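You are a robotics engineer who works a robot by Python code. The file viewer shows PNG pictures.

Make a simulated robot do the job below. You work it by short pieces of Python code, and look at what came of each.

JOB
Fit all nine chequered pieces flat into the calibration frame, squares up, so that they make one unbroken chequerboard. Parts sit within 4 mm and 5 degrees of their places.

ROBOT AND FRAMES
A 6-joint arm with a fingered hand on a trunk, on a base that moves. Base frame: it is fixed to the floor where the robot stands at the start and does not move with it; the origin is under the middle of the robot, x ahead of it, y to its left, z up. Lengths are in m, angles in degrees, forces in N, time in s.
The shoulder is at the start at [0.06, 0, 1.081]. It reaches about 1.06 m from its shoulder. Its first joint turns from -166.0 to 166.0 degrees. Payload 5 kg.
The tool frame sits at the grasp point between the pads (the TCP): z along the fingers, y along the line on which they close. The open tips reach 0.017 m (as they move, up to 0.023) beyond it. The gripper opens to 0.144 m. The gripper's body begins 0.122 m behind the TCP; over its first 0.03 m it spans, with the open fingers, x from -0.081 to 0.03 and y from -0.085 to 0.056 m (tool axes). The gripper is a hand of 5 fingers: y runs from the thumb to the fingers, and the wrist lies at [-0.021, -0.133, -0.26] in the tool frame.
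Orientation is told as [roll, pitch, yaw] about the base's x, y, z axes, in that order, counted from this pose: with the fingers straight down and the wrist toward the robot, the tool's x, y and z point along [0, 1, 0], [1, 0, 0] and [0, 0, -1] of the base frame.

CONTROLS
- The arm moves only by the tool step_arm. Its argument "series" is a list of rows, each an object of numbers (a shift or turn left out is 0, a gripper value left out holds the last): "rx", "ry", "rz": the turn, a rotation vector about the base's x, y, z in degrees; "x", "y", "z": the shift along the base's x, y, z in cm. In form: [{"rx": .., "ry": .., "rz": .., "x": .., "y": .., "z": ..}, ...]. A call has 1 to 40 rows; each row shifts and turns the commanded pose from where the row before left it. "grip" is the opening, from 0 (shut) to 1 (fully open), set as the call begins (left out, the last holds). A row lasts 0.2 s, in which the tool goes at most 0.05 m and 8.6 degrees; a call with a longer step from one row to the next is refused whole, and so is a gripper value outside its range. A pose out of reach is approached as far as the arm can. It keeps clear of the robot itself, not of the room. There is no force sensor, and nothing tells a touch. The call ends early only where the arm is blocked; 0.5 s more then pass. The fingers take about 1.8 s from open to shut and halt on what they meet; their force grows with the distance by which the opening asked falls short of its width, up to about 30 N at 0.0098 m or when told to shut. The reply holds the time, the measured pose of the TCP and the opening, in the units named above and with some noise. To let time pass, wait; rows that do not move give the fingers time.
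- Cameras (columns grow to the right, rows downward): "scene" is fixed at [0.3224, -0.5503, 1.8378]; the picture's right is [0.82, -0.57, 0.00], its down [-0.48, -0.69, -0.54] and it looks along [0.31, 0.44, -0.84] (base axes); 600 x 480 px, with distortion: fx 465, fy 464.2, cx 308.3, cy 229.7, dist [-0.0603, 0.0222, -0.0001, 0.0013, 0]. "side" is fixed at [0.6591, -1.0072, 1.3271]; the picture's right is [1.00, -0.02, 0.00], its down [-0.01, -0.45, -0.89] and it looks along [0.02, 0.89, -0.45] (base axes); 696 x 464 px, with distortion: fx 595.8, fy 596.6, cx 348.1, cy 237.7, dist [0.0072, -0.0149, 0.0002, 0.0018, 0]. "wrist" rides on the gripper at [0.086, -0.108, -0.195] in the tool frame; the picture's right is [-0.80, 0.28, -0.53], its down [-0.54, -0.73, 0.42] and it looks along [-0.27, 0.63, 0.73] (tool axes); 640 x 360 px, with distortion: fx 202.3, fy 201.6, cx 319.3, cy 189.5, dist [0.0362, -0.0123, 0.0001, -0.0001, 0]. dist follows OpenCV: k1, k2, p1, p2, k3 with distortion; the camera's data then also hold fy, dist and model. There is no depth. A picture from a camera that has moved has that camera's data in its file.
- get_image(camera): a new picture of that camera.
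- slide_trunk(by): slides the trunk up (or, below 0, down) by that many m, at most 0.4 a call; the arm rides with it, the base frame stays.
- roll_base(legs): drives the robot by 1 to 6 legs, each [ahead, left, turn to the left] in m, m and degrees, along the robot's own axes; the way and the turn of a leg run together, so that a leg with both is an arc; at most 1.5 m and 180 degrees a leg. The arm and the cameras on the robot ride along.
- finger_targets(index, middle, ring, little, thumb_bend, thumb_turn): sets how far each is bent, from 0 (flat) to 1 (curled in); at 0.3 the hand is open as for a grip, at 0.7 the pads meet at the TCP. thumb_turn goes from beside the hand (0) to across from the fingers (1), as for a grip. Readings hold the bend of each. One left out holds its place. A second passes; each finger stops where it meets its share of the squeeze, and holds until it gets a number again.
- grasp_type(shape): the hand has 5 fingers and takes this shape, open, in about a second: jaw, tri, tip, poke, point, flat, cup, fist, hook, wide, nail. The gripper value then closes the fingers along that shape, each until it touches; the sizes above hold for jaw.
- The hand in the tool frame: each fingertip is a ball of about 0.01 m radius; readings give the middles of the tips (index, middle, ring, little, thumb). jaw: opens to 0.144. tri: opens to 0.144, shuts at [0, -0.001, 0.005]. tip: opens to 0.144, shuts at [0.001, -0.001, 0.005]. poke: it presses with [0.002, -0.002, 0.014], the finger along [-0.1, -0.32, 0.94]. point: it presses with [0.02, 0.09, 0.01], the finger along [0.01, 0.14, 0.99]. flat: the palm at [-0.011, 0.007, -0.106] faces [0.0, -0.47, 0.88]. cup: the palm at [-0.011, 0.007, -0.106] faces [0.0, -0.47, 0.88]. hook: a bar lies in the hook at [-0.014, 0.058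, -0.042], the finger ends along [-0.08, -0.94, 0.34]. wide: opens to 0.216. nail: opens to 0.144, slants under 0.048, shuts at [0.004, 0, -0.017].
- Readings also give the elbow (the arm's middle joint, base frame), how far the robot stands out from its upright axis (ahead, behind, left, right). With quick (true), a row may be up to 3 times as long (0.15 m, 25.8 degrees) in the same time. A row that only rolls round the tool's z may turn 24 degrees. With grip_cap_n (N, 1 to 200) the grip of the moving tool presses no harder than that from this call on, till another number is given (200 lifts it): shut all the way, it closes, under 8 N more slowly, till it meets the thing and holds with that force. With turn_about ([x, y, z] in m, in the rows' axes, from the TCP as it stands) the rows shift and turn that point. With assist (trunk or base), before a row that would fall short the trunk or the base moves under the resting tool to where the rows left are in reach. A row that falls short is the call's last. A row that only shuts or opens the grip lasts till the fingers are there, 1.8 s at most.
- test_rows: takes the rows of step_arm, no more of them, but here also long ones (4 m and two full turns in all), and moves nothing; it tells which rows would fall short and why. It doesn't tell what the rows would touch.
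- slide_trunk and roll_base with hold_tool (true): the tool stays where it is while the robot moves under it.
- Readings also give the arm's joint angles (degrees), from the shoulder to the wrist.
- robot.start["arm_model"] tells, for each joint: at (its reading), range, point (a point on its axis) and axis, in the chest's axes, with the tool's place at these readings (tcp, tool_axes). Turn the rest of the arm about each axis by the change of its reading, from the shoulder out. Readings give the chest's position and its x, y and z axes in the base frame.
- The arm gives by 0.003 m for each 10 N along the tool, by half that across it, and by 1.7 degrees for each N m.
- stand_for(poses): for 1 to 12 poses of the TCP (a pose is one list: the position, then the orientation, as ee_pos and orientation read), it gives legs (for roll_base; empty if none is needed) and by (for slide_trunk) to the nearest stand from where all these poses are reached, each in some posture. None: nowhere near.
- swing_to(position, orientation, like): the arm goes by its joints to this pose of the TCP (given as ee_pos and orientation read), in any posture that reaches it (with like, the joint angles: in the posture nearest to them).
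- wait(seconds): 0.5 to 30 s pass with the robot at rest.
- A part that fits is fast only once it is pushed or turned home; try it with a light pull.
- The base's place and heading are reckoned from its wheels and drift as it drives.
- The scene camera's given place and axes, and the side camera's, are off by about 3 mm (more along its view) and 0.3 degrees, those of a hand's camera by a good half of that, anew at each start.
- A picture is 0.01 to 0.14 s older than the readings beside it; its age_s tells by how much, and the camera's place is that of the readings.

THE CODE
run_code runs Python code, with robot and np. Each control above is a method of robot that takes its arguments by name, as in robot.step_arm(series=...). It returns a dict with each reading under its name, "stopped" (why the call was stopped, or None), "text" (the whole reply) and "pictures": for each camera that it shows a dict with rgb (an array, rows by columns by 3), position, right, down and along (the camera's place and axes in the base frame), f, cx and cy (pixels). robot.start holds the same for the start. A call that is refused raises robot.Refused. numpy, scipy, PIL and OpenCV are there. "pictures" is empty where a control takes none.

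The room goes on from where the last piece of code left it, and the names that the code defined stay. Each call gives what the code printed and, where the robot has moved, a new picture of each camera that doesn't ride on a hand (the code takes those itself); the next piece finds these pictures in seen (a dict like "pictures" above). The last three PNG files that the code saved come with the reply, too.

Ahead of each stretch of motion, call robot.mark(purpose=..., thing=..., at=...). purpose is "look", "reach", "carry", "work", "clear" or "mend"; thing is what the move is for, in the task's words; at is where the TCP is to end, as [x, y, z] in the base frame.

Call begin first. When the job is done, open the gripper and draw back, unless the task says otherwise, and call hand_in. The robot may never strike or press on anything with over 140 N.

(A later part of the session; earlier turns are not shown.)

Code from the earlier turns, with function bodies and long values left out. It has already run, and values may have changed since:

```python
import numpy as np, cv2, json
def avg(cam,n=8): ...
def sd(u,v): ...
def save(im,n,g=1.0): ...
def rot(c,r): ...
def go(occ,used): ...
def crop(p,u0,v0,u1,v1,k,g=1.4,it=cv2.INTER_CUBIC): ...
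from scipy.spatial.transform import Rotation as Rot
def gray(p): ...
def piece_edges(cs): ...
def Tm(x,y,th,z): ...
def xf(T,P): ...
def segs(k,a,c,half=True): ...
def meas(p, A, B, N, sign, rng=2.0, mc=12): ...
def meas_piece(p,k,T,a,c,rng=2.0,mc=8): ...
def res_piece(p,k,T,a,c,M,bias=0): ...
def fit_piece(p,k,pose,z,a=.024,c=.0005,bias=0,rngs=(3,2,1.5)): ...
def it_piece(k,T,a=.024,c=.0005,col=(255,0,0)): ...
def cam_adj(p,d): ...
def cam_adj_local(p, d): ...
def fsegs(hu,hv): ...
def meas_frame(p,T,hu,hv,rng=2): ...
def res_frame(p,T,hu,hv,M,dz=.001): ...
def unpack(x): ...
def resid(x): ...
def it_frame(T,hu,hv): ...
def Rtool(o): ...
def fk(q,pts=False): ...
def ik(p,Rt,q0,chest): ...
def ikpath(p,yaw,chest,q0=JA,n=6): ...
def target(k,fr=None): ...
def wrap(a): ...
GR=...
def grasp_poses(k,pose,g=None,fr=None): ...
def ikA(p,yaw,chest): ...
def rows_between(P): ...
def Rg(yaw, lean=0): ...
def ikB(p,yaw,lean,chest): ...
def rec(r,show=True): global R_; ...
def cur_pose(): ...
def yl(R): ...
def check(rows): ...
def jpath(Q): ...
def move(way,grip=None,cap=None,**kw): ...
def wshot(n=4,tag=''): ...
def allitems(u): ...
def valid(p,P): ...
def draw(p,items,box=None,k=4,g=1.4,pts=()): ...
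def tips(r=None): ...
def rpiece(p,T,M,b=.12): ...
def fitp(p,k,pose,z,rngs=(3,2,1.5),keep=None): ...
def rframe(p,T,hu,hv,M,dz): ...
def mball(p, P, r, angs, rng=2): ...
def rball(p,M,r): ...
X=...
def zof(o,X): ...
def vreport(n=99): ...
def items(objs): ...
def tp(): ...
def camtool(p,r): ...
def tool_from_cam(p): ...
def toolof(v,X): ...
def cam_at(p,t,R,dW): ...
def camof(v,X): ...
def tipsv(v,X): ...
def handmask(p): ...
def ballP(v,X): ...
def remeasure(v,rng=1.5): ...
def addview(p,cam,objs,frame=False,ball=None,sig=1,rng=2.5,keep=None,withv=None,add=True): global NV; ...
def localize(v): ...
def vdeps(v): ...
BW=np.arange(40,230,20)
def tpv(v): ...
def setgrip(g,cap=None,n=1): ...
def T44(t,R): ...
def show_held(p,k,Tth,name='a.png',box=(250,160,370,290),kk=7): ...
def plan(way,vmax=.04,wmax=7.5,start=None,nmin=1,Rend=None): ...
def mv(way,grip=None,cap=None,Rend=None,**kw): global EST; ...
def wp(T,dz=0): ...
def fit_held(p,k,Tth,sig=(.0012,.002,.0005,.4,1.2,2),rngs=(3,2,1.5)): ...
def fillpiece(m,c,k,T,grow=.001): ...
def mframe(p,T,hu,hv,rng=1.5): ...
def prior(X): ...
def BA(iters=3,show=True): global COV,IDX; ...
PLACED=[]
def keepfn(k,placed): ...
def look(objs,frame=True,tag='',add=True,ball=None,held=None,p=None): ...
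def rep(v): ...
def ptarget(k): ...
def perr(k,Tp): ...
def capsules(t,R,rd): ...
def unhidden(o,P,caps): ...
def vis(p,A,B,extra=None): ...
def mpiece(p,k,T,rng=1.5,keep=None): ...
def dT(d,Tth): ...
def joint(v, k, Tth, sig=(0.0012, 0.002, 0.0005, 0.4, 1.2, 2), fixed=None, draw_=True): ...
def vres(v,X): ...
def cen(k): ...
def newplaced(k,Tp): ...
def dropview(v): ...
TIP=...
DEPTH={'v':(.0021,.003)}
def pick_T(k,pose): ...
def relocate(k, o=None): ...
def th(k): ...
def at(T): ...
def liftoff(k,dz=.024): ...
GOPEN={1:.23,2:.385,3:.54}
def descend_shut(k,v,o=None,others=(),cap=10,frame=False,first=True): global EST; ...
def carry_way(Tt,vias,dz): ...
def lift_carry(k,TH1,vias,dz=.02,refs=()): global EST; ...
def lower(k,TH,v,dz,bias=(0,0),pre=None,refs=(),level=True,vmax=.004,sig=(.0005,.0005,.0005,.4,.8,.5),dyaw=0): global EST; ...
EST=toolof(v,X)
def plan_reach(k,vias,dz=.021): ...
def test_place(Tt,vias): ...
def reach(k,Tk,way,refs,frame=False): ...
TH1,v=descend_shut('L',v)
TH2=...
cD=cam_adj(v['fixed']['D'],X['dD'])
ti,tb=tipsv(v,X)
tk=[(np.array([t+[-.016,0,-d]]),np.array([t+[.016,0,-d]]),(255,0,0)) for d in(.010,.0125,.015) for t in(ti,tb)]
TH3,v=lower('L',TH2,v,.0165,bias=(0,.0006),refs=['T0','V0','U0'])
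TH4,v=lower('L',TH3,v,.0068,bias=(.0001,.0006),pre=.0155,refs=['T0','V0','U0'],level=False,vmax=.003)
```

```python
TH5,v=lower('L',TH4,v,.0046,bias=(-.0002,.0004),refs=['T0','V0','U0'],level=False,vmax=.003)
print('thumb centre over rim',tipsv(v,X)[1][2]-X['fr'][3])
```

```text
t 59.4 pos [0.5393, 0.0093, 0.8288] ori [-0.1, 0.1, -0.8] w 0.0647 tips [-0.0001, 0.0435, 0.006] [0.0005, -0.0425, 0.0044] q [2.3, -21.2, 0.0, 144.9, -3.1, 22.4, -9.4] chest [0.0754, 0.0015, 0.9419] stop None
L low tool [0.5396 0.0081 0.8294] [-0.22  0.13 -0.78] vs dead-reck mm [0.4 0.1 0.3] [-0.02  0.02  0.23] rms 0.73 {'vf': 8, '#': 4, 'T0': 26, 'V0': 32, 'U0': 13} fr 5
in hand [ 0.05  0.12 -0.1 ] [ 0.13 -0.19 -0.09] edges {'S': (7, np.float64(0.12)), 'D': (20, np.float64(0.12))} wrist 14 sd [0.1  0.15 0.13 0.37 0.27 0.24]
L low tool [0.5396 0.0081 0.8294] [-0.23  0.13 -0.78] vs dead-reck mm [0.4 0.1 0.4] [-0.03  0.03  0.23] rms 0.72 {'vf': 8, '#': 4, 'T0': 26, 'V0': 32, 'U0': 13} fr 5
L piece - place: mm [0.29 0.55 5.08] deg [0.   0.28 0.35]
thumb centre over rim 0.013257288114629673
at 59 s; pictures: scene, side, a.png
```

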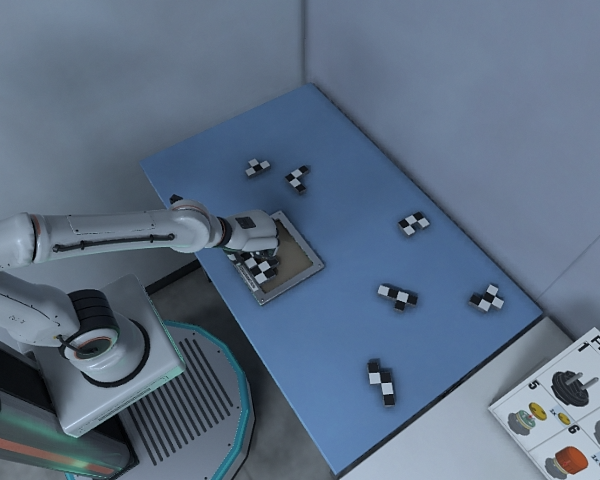

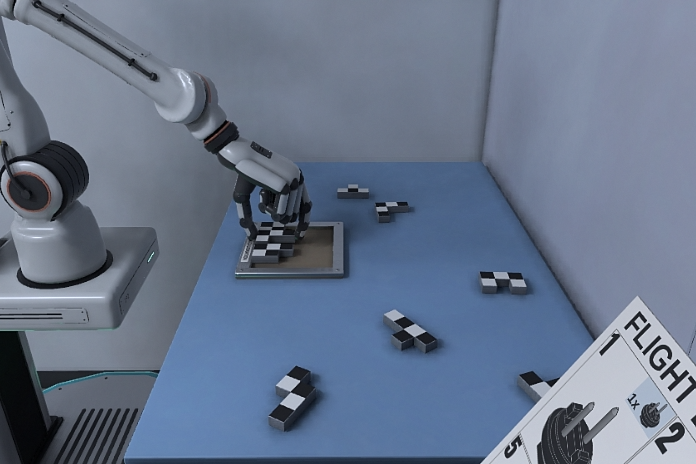

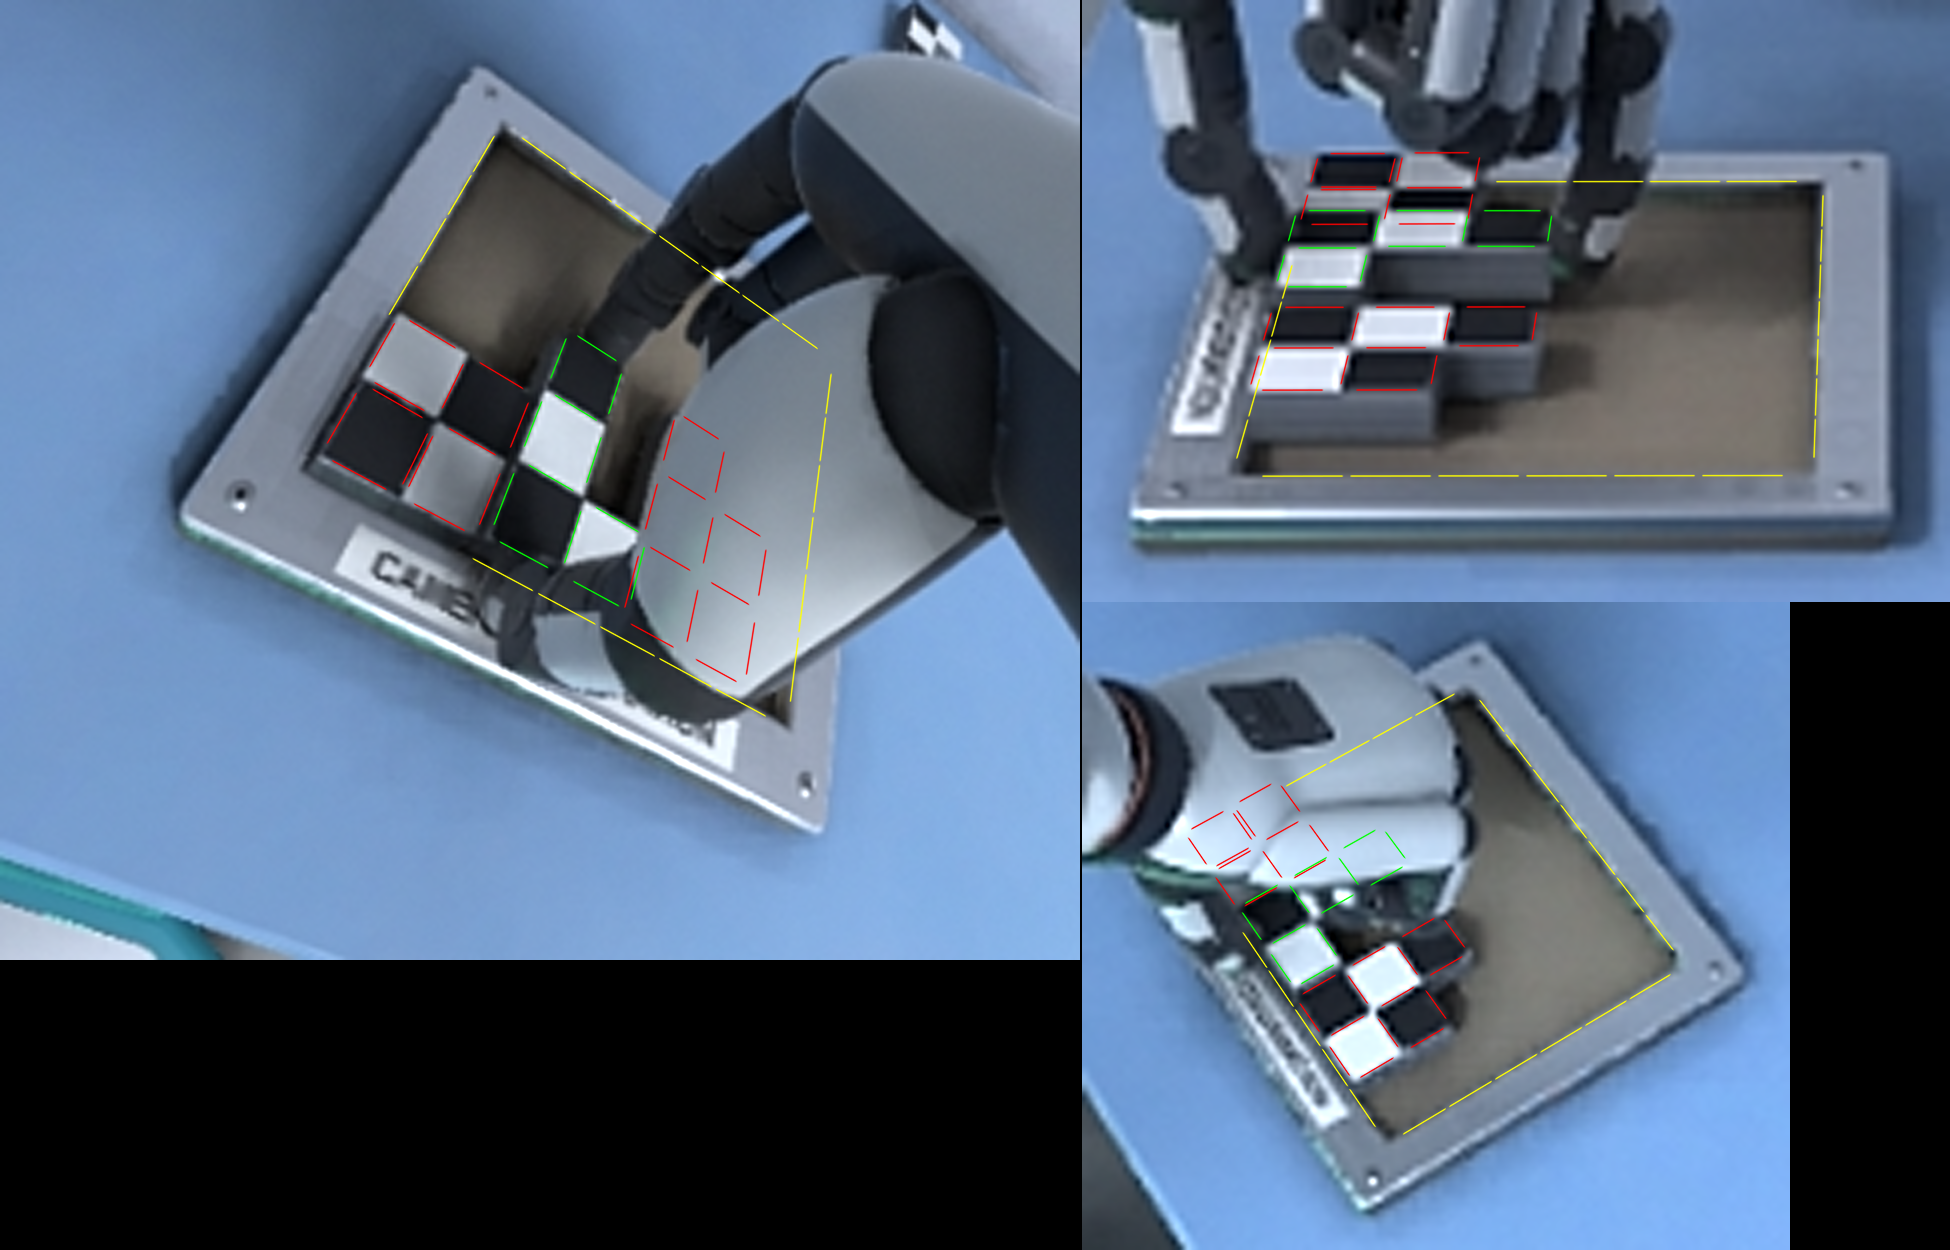

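```python
GREL={1:.21,2:.365,3:.52}
def release(k,TH,v,refs=(),g=None):
    global EST
    EST=toolof(v,X);robot.mark(purpose='clear',thing=th(k),at=at(T44(*EST)))
    setgrip(g or GREL[GR[k][1]])
    p=wshot(3,k+' open');v=look(PLACED+['#']+list(refs),held=(k,TH),p=p)
    Th=joint(v,k,np.linalg.inv(T44(*toolof(v,X)))@ptarget(k),sig=(.002,.002,.003,3,3,2));EST=toolof(v,X);return Th,v
TH6,v=release('L',TH5,v,refs=['T0','V0','U0'])
```

```text
t 60.5 pos [0.5395, 0.0097, 0.8286] ori [-0.1, 0.1, -0.8] w 0.0751 tips [0.0006, 0.0477, 0.0059] [-0.0002, -0.0486, 0.004] q [2.2, -21.1, 0.0, 144.9, -3.2, 22.4, -9.2] chest [0.0754, 0.0015, 0.9418] stop None
L open tool [0.5396 0.0084 0.8292] [-0.2   0.16 -0.78] vs dead-reck mm [ 0.   0.3 -0.2] [0.03 0.03 0.01] rms 0.65 {'vf': 8, '#': 4, 'T0': 26, 'V0': 32, 'U0': 13} fr 5
in hand [ 0.86  0.95 -0.21] [ 0.2   1.66 -0.08] edges {'S': (9, np.float64(0.11)), 'D': (23, np.float64(0.15))} wrist 17 sd [0.1  0.14 0.13 0.42 0.32 0.21]
L open tool [0.5396 0.0084 0.8291] [-0.18  0.14 -0.78] vs dead-reck mm [ 0.   0.3 -0.3] [0.05 0.01 0.  ] rms 0.66 {'vf': 8, '#': 4, 'T0': 26, 'V0': 32, 'U0': 13} fr 5
L piece - place: mm [0.94 0.91 0.02] deg [1.68 0.15 0.07]
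at 61 s; pictures: scene, side, a.png
```

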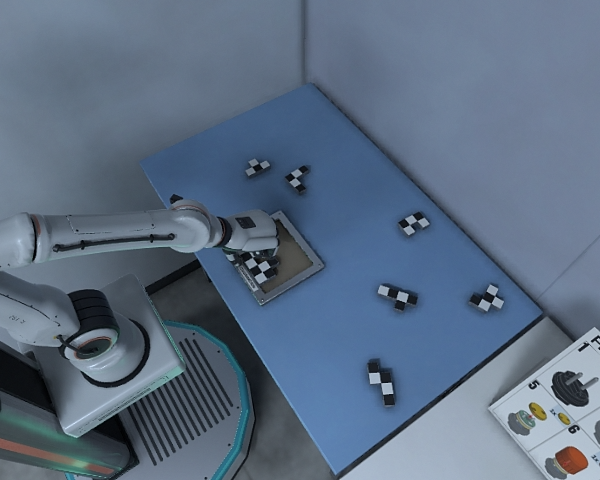

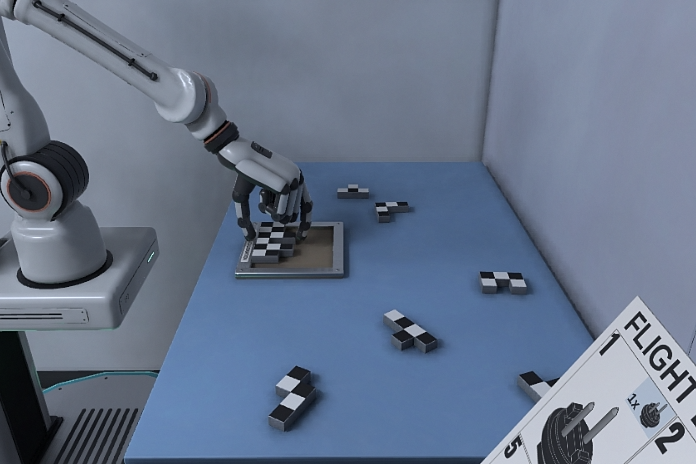

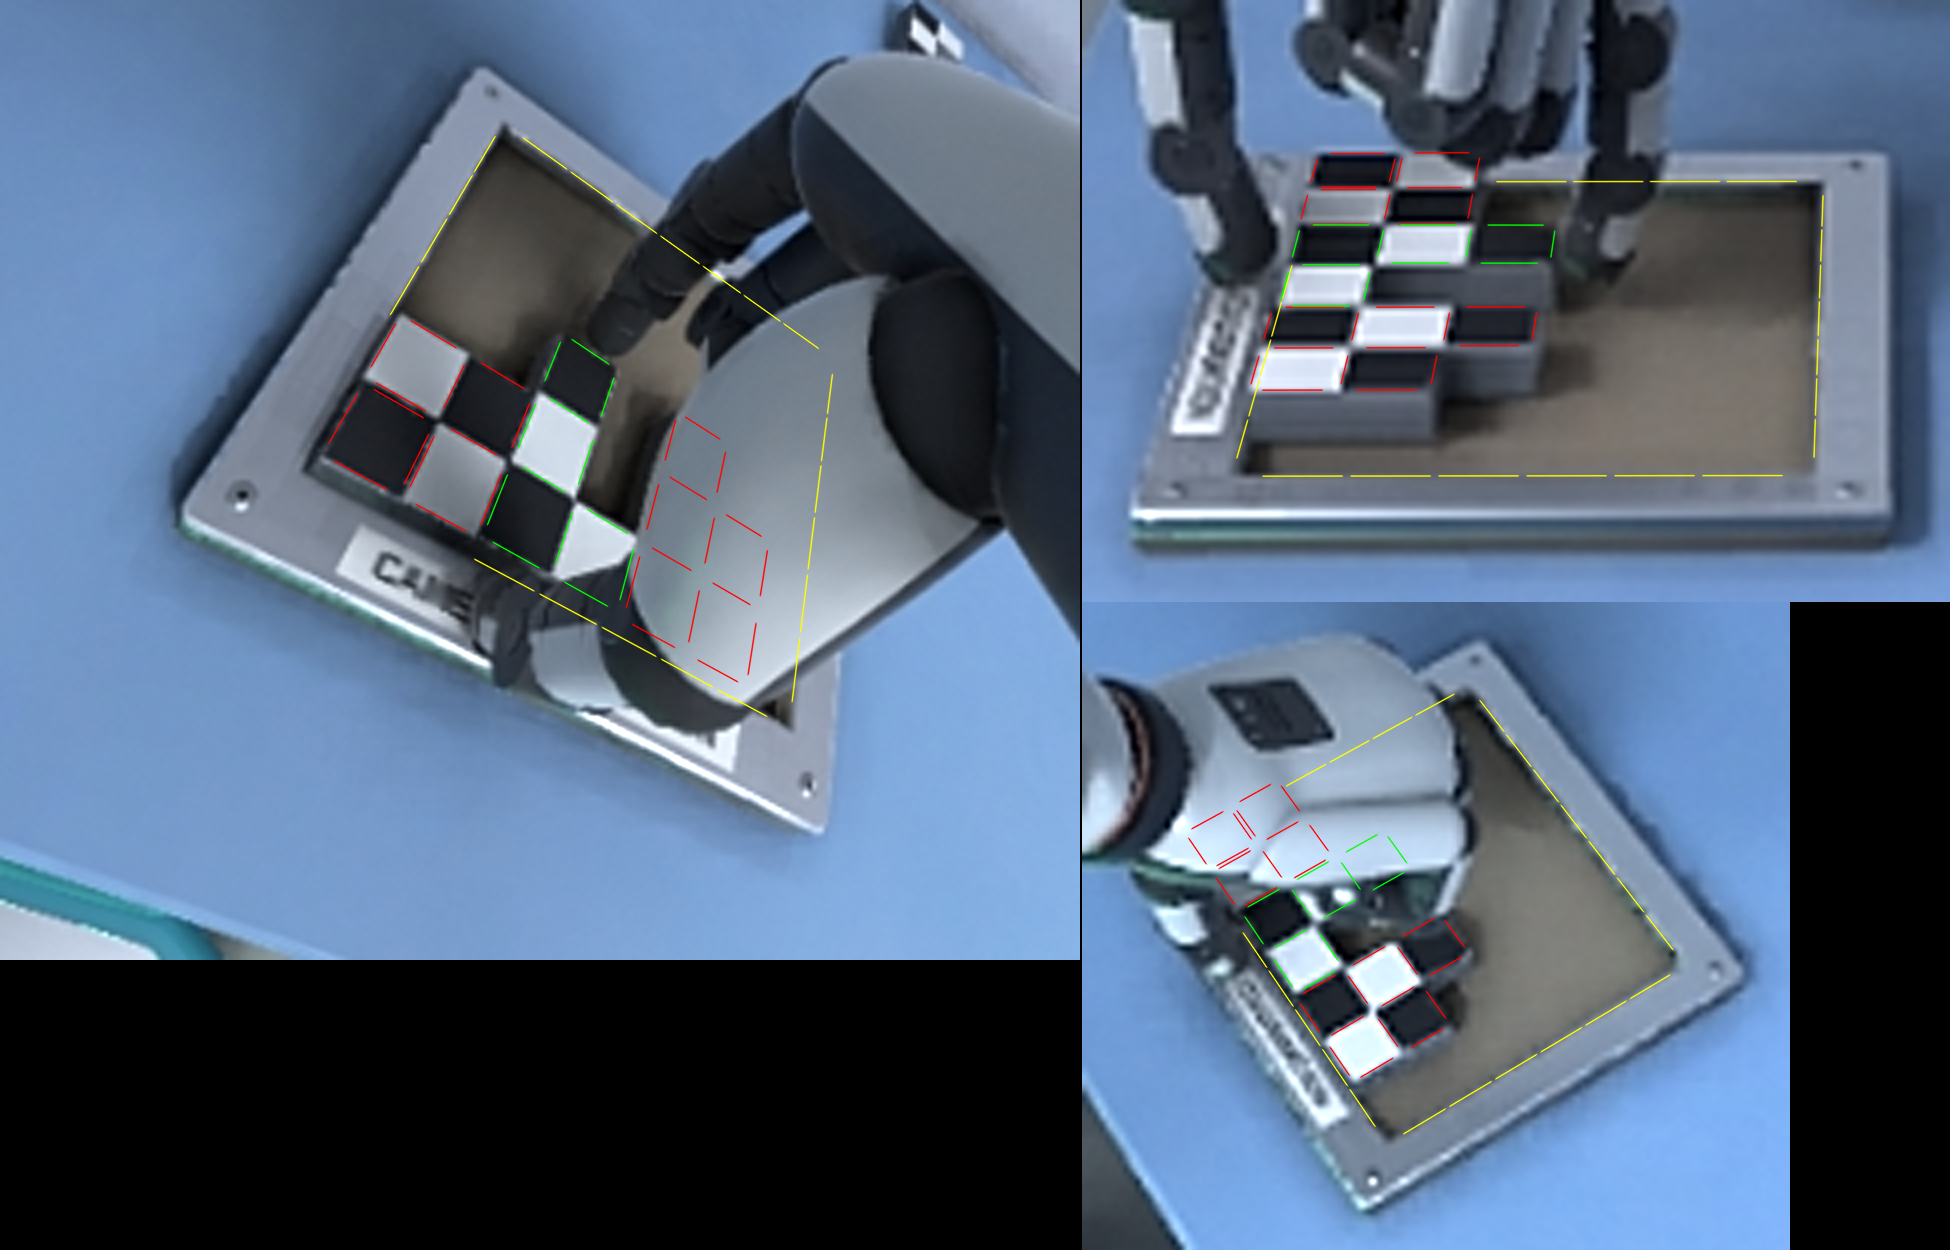

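```python
e=wp(T44(*EST));robot.mark(purpose='work',thing=th('L'),at=[float(e[0]-.0036),float(e[1]),float(e[2])])
r=mv([[e[0]-.0036,e[1],e[2]+.0003,e[3],e[4]]],Rend=EST[1],vmax=.002)
p=wshot(3,'L nudged');v=look(PLACED+['#','T0','V0','U0'],held=('L',TH6),p=p)
TH7=joint(v,'L',np.linalg.inv(T44(*toolof(v,X)))@ptarget('L'),sig=(.002,.002,.0005,.4,.4,2));EST=toolof(v,X)
```

```text
t 61.6 pos [0.5359, 0.0088, 0.8285] ori [-0.1, 0.1, -0.8] w 0.0749 tips [0.0004, 0.0477, 0.0058] [0.0013, -0.049, 0.005] q [2.2, -21.7, 0.0, 145.3, -3.3, 22.6, -9.3] chest [0.0754, 0.0015, 0.9419] stop None
L nudged tool [0.5366 0.0085 0.8292] [-0.22  0.16 -0.78] vs dead-reck mm [ 0.6  0.1 -0.2] [-0.03  0.02  0.  ] rms 0.68 {'vf': 9, '#': 4, 'T0': 26, 'V0': 32, 'U0': 14} fr 5
in hand [ 1.05 -0.87 -0.05] [-0.09  0.96 -0.43] edges {'S': (9, np.float64(0.09)), 'D': (22, np.float64(0.16))} wrist 17 sd [0.1  0.14 0.14 0.44 0.26 0.21]
L nudged tool [0.5365 0.0085 0.8292] [-0.21  0.16 -0.79] vs dead-reck mm [ 0.5  0.1 -0.2] [-0.03  0.02 -0.01] rms 0.68 {'vf': 9, '#': 4, 'T0': 26, 'V0': 32, 'U0': 16} fr 5
L piece - place: mm [-0.9   1.09  0.02] deg [ 0.97 -0.1   0.42]
at 62 s; pictures: scene, side, a.png
```

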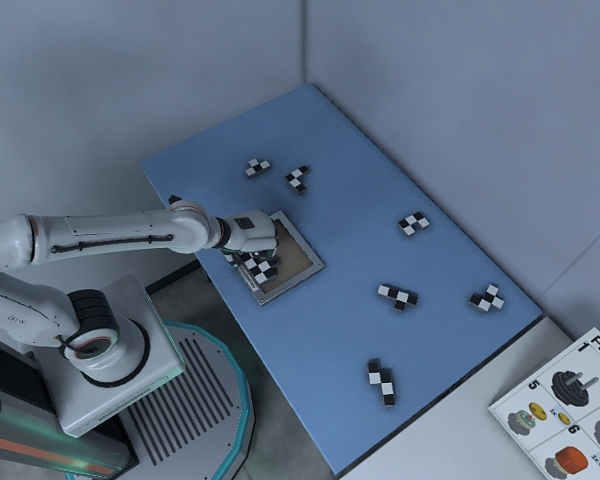

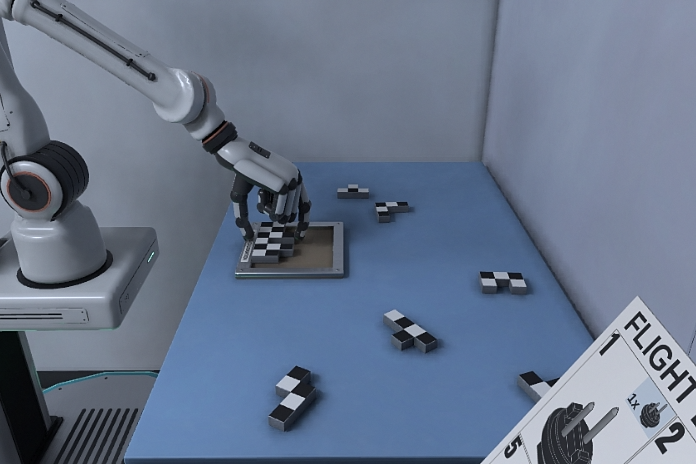

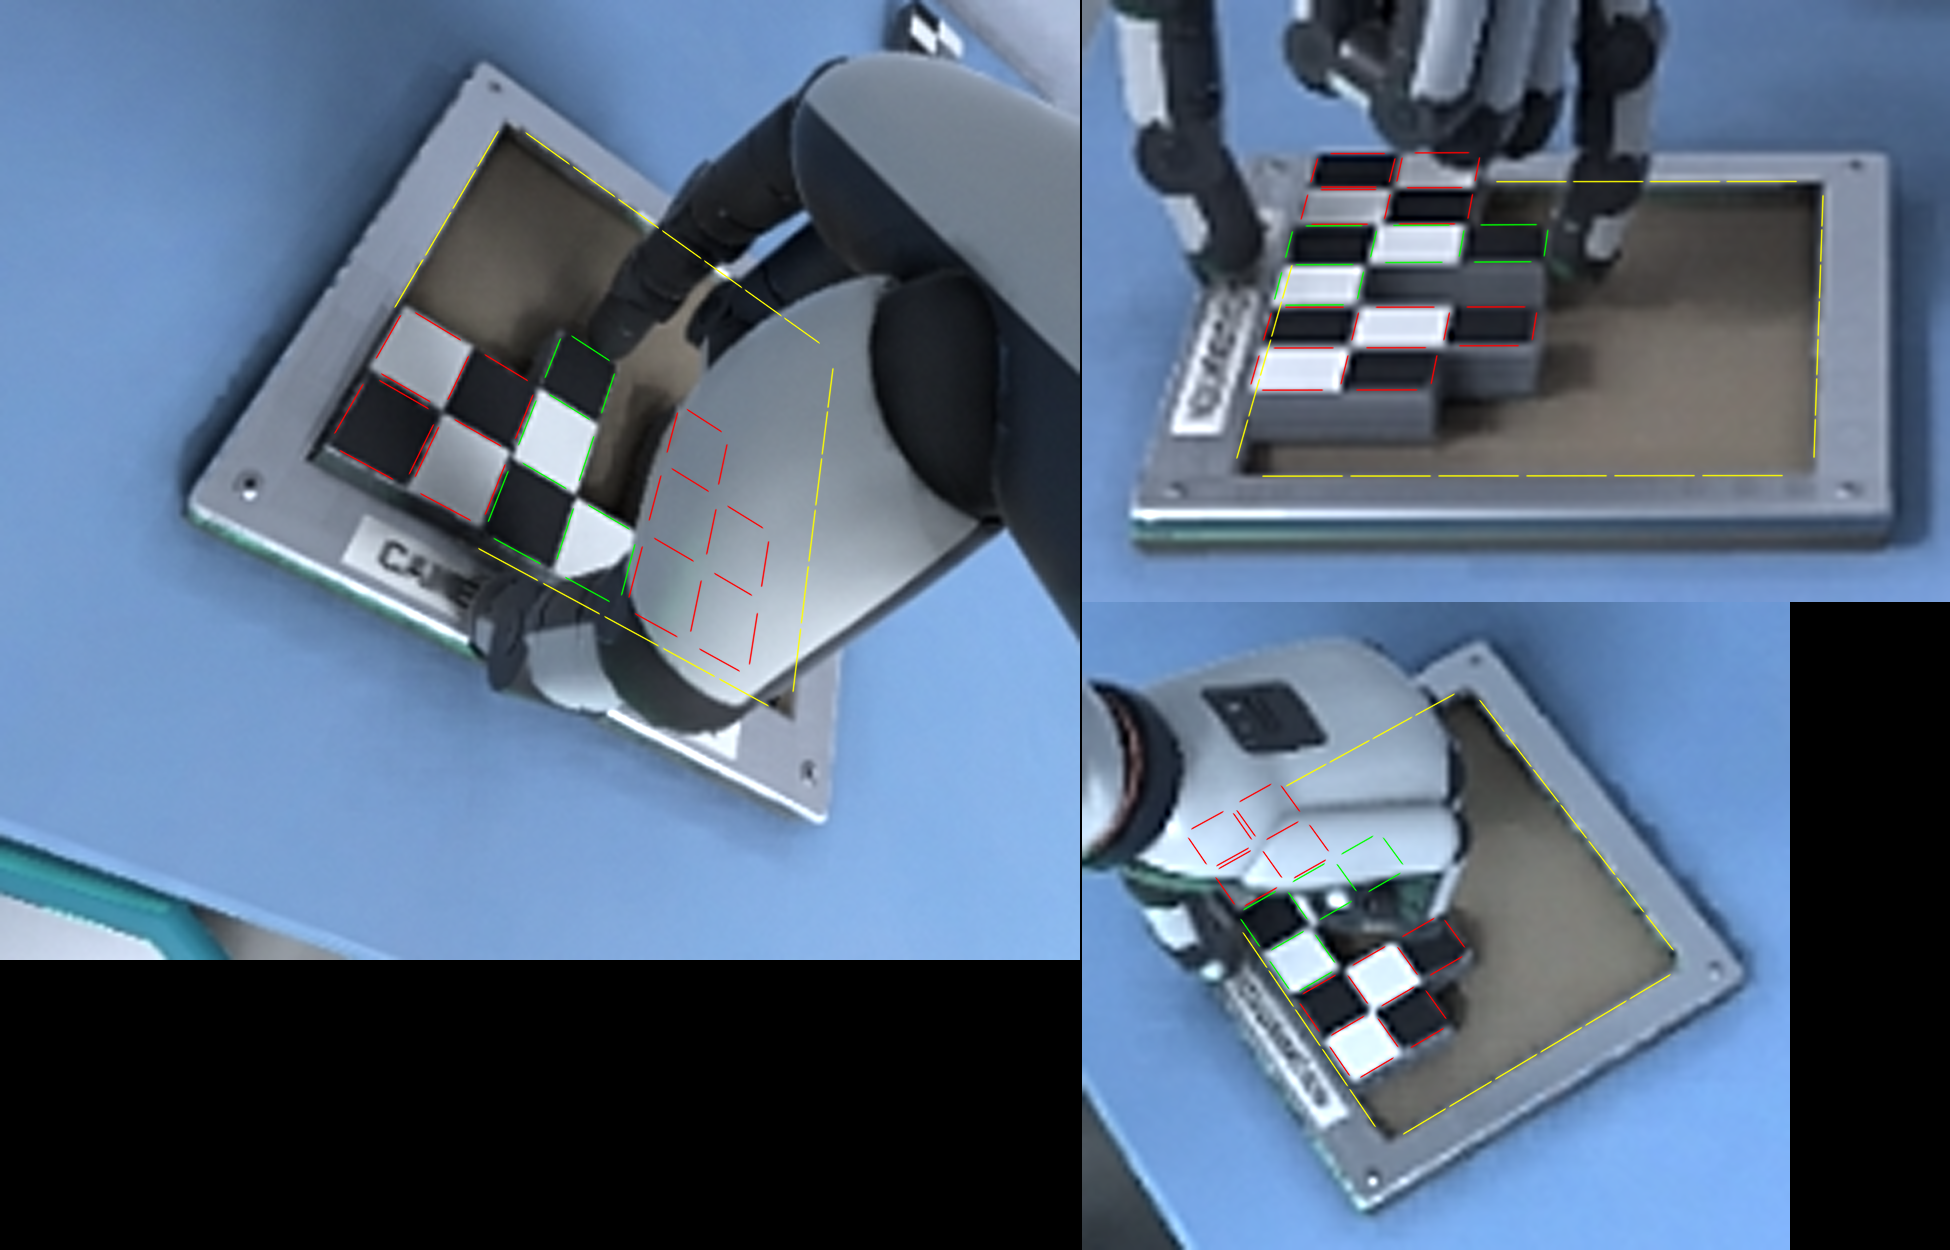

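```python
newplaced('L',T44(*EST)@TH7);PLACED.append('Lf')
_plan1=plan
def plan(way,tail=0,**kw):
    if not tail: return _plan1(way,**kw)
    w=[list(t) for t in way];w[-1][2]+=tail;rows,Q=_plan1(w,**kw)
    for f in(.6,.4):
        rows.append({'z':-tail*100*f});Q=np.r_[Q,Q[-1:]-[0,0,tail*f,0,0]]
    return rows,Q
def plan_reach(k,vias,dz=.021):
    relocate(k);Tk=pick_T(k,X[k+'0']);h=wp(Tk,dz);way=vias(wp(T44(*EST)),h)+[h]
    rows,Q=plan(way,start=EST,Rend=Tk[:3,:3],tail=.01);J=jpath(Q);ok=check(rows);print(np.round(h,4),len(rows),ok,'jmin',J.min(0).round(0),'jmax',J.max(0).round(0),'max step',np.abs(np.diff(J,axis=0)).max().round(0));return Tk,way
def reach(k,Tk,way,refs,frame=False):
    robot.mark(purpose='reach',thing=th(k),at=at(Tk))
    mv(way,Rend=Tk[:3,:3],grip=GOPEN[GR[k][1]],tail=.01)
    v=look([k+'0']+refs,frame=frame,tag=k+' hover',ball=BW)
    for n,cam in(('S','scene'),('D','side')):
        p=avg(cam,4);p['caps']=capsules(*toolof(v,X),R_);addview(p,n,list(PLACED)+['#'],keep={o:keepfn(o[0],list(PLACED)) for o in PLACED+['#']})
        if n=='S': Sx=p
    BA(2,False);rep(v);print('zt,zb',X['zt'],X['zb'],'fr',X['fr'])
    for o in PLACED: perr(o[0],Tm(*X[o],X['zb'][0]))
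    a=draw(camof(v,X),items([k+'0']+refs),(200,130,420,330),4,1.4,tpv(v));b=draw(cam_adj(Sx,X['dS']),items(PLACED+['#']),(214,204,332,312),7,1.5)
    im=np.zeros((800,1710,3),np.uint8);im[:,:880]=a;im[:756,884:]=b;save(im,'a.png');return v
def lift_carry(k,TH1,vias,dz=.019,refs=(),bias=(0,0)):
    global EST
    Tt=ptarget(k)@np.linalg.inv(TH1);robot.mark(purpose='carry',thing=th(k),at=at(Tt))
    mv([wp(T44(*EST),.022)],Rend=EST[1],vmax=.015)
    p=wshot(3,k+' lifted');TH2=fit_held(p,k,TH1,sig=(.001,.001,.001,.6,3,1.5));D=np.linalg.inv(TH1)@TH2
    if np.degrees(Rot.from_matrix(D[:3,:3]).magnitude())>3 or np.linalg.norm(xf(D,cen(k))-cen(k))>.002 or R_['width']<GR[k][1]*.024-.011:
        show_held(p,k,TH2,'b.png');print('SLIPPED?');return None,None
    return carry(k,TH1,vias,dz,refs,bias)
def carry(k,TH1,vias,dz=.019,refs=(),bias=(0,0)):
    Tt=ptarget(k)@np.linalg.inv(TH1);Tt[:2,3]+=bias
    mv(vias(wp(Tt,dz))+[wp(Tt,dz)],Rend=Tt[:3,:3],tail=.01)
    p=wshot(3,k+' over');v=look(PLACED+['#']+list(refs),held=(k,TH1),p=p)
    return joint(v,k,TH1,sig=(.0006,.0006,.0005,.4,1.5,.8)),v
TIP[3]=([0,.0435,.006],[.0003,-.0434,.0041])
GR['V']=((2,3.0),3,90);DEPTH['V']=(.0030,.0014)
liftoff('L')
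Tk,way=plan_reach('V',lambda e,h:[[e[0]+.05,e[1]+.015,.868,-10,0],[h[0]-.015,h[1]-.01,.864,h[3]+7,0]])
v=reach('V',Tk,way,['U0','Y0','F0','N0'])
```

```text
t 62.7 pos [0.5352, 0.0084, 0.8524] ori [-0.2, 0.0, -0.8] w 0.0749 tips [0.0004, 0.0477, 0.0058] [0.0, -0.0489, 0.0037] q [2.2, -24.2, 0.0, 143.5, -5.1, 27.5, -9.9] chest [0.0754, 0.0015, 0.9418] stop None
V scene check [-0.1201  0.1091  0.1904] 32 0.08
[  0.7508   0.1427   0.8405 -86.1231  -0.    ] 16 (True, 'every row is in reach') jmin [-25. -22.  71. -68.  28.  -2.   0.] jmax [  1.  37. 141. -11. 106.  85.   0.] max step 20.0
t 67.0 pos [0.7501, 0.1436, 0.8403] ori [0.2, -0.4, -86.2] w 0.0778 tips [-0.0007, 0.0495, 0.0049] [-0.0001, -0.0499, 0.0045] q [-25.3, 37.0, 0.0, 72.5, -67.6, 104.8, 85.6] chest [0.0754, -0.0003, 0.9401] stop None
V hover tool [0.7498 0.1425 0.8407] [  0.21  -0.41 -86.23] vs dead-reck mm [-1.  -0.2  0.2] [-0.2  -0.23 -0.1 ] rms 0.87 {'V0': 27, 'U0': 32, 'Y0': 26, 'F0': 30, 'N0': 23} fr 0
V hover tool [0.7499 0.1426 0.8408] [  0.22  -0.42 -86.2 ] vs dead-reck mm [-0.9 -0.1  0.2] [-0.21 -0.23 -0.07] rms 0.85 {'V0': 27, 'U0': 32, 'Y0': 26, 'F0': 30, 'N0': 23} fr 0
zt,zb [0.8169] [0.8219] fr [  0.5758  -0.0126 -90.6541   0.8121]
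P piece - place: mm [-0.38  0.79  0.  ] deg [0.   0.   0.11]
v piece - place: mm [0.16 1.11 0.  ] deg [ 0.    0.   -0.12]
L piece - place: mm [-0.83  1.22  0.  ] deg [0.   0.   0.31]
at 67 s; pictures: scene, side, a.png
```

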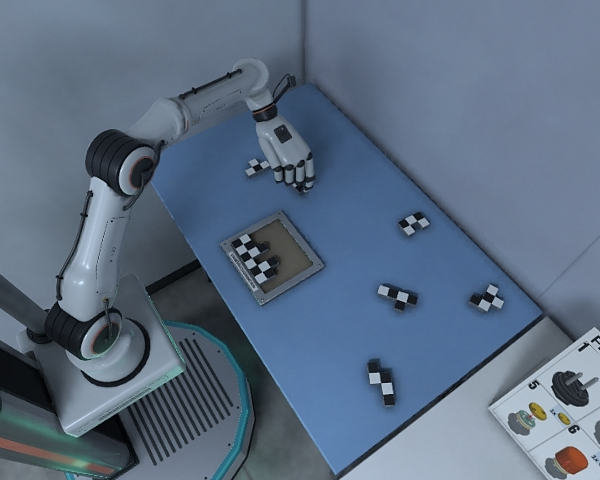

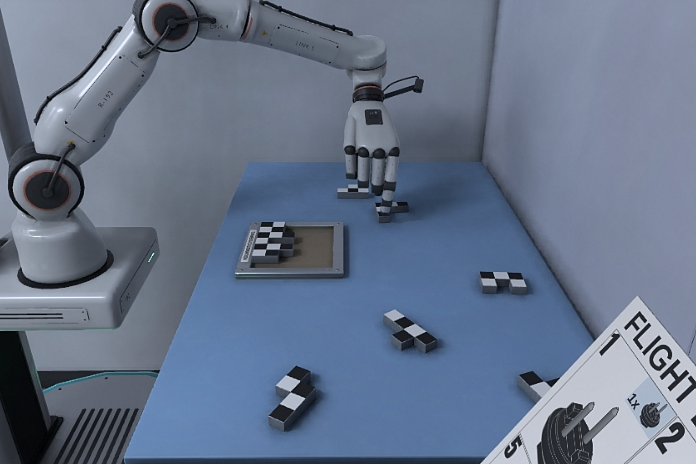

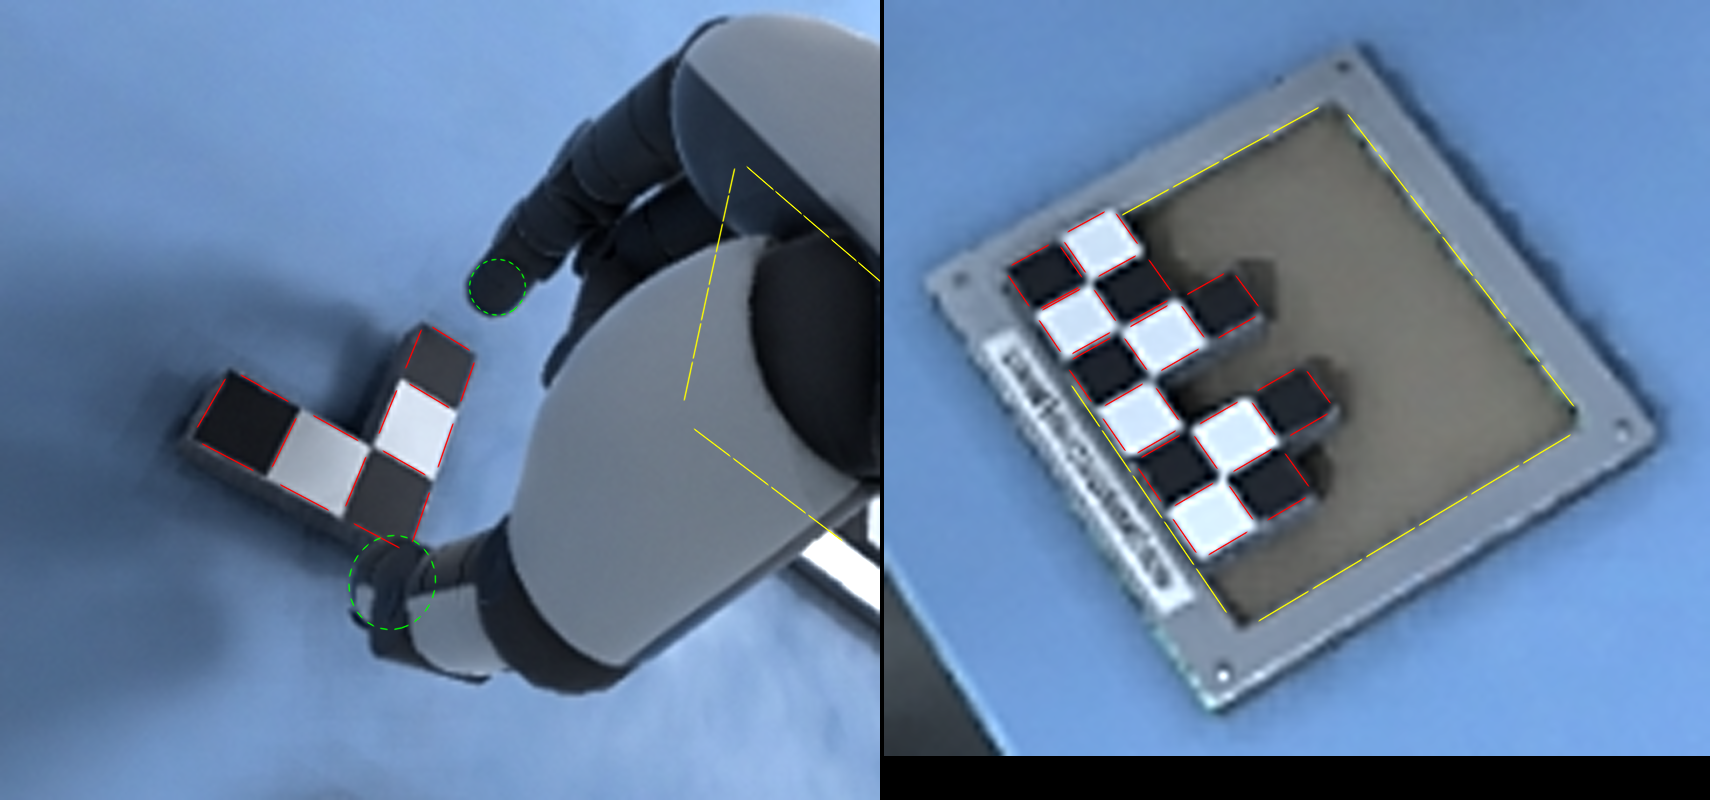

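```python
TH1,v=descend_shut('V',v,others=['U0','Y0','F0','N0'],cap=14)
if TH1 is not None:
    TH2,v=lift_carry('V',TH1,lambda h:[[.735,.13,.864,-70,0],[.665,.07,.868,0,0],[h[0]+.005,h[1]+.004,.862,h[3]-8,0]],refs=['T0'],bias=(.0008,.001))
```

```text
t 68.3 pos [0.7514, 0.143, 0.8186] ori [-0.3, -0.2, -86.1] w 0.0778 tips [-0.0007, 0.0495, 0.0049] [-0.0001, -0.0499, 0.0045] q [-25.1, 38.4, 0.0, 73.0, -66.3, 102.7, 87.3] chest [0.0754, -0.0003, 0.9401] stop None
V down tool [0.7506 0.1427 0.8191] [ -0.3   -0.18 -86.17] vs dead-reck mm [-0.2 -0.  -0.3] [0.   0.3  0.04] rms 0.69 {'V0': 25, 'U0': 31, 'Y0': 27, 'F0': 30, 'N0': 19} fr 0
shut tip centres under the top, mm [3.7 2.1] tool-Tk mm [-0.2 -0.  -0.7]
t 69.6 pos [0.7514, 0.1431, 0.8188] ori [-0.3, -0.1, -86.2] w 0.0634 tips [-0.0005, 0.0422, 0.0064] [0.0, -0.0454, 0.0034] q [-25.1, 38.4, 0.0, 73.0, -66.3, 102.7, 87.3] chest [0.0754, -0.0003, 0.9401] stop None
held V shift mm [-0.11 -0.91 -0.53] turn [-0.29 -0.08  0.13] +- [0.19 0.24 0.42] [0.31 0.46 0.14] n 25 rms 0.73
t 70.8 pos [0.751, 0.1427, 0.8411] ori [-0.3, 0.0, -86.2] w 0.0634 tips [-0.0005, 0.0422, 0.0064] [-0.0004, -0.0446, 0.0038] q [-25.1, 37.3, 0.0, 71.7, -67.5, 105.4, 84.7] chest [0.0754, -0.0003, 0.9401] stop None
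held V shift mm [ 0.03 -0.11 -0.47] turn [-0.   -0.38 -0.01] +- [0.21 0.26 0.46] [0.36 0.49 0.15] n 26 rms 0.62
t 77.5 pos [0.5892, 0.0144, 0.841] ori [-0.4, 0.2, 89.4] w 0.0632 tips [-0.0005, 0.0422, 0.0064] [-0.0012, -0.0434, 0.0044] q [14.1, 12.4, 0.0, 108.2, 12.2, 87.0, -144.8] chest [0.0765, -0.0008, 0.9413] stop None
V over tool [0.5888 0.0139 0.8418] [-0.35  0.11 89.43] vs dead-reck mm [-0.4  0.9 -1.2] [ 0.   -0.13 -0.09] rms 0.91 {'Pf': 23, 'vf': 10, 'Lf': 7, '#': 4} fr 7
in hand [-0.35 -0.06 -0.34] [-0.06 -0.44 -0.79] edges {'S': (7, np.float64(0.06)), 'D': (9, np.float64(0.17))} wrist 26 sd [0.1  0.14 0.22 0.3  0.37 0.16]
V over tool [0.5888 0.0139 0.8418] [-0.34  0.14 89.43] vs dead-reck mm [-0.4  0.9 -1.1] [-0.03 -0.12 -0.09] rms 0.91 {'Pf': 23, 'vf': 10, 'Lf': 7, '#': 4} fr 7
V piece - place: mm [ 0.86  1.67 18.05] deg [ 0.02 -0.57  0.7 ]
at 78 s; pictures: scene, side, b.png, a.png
```

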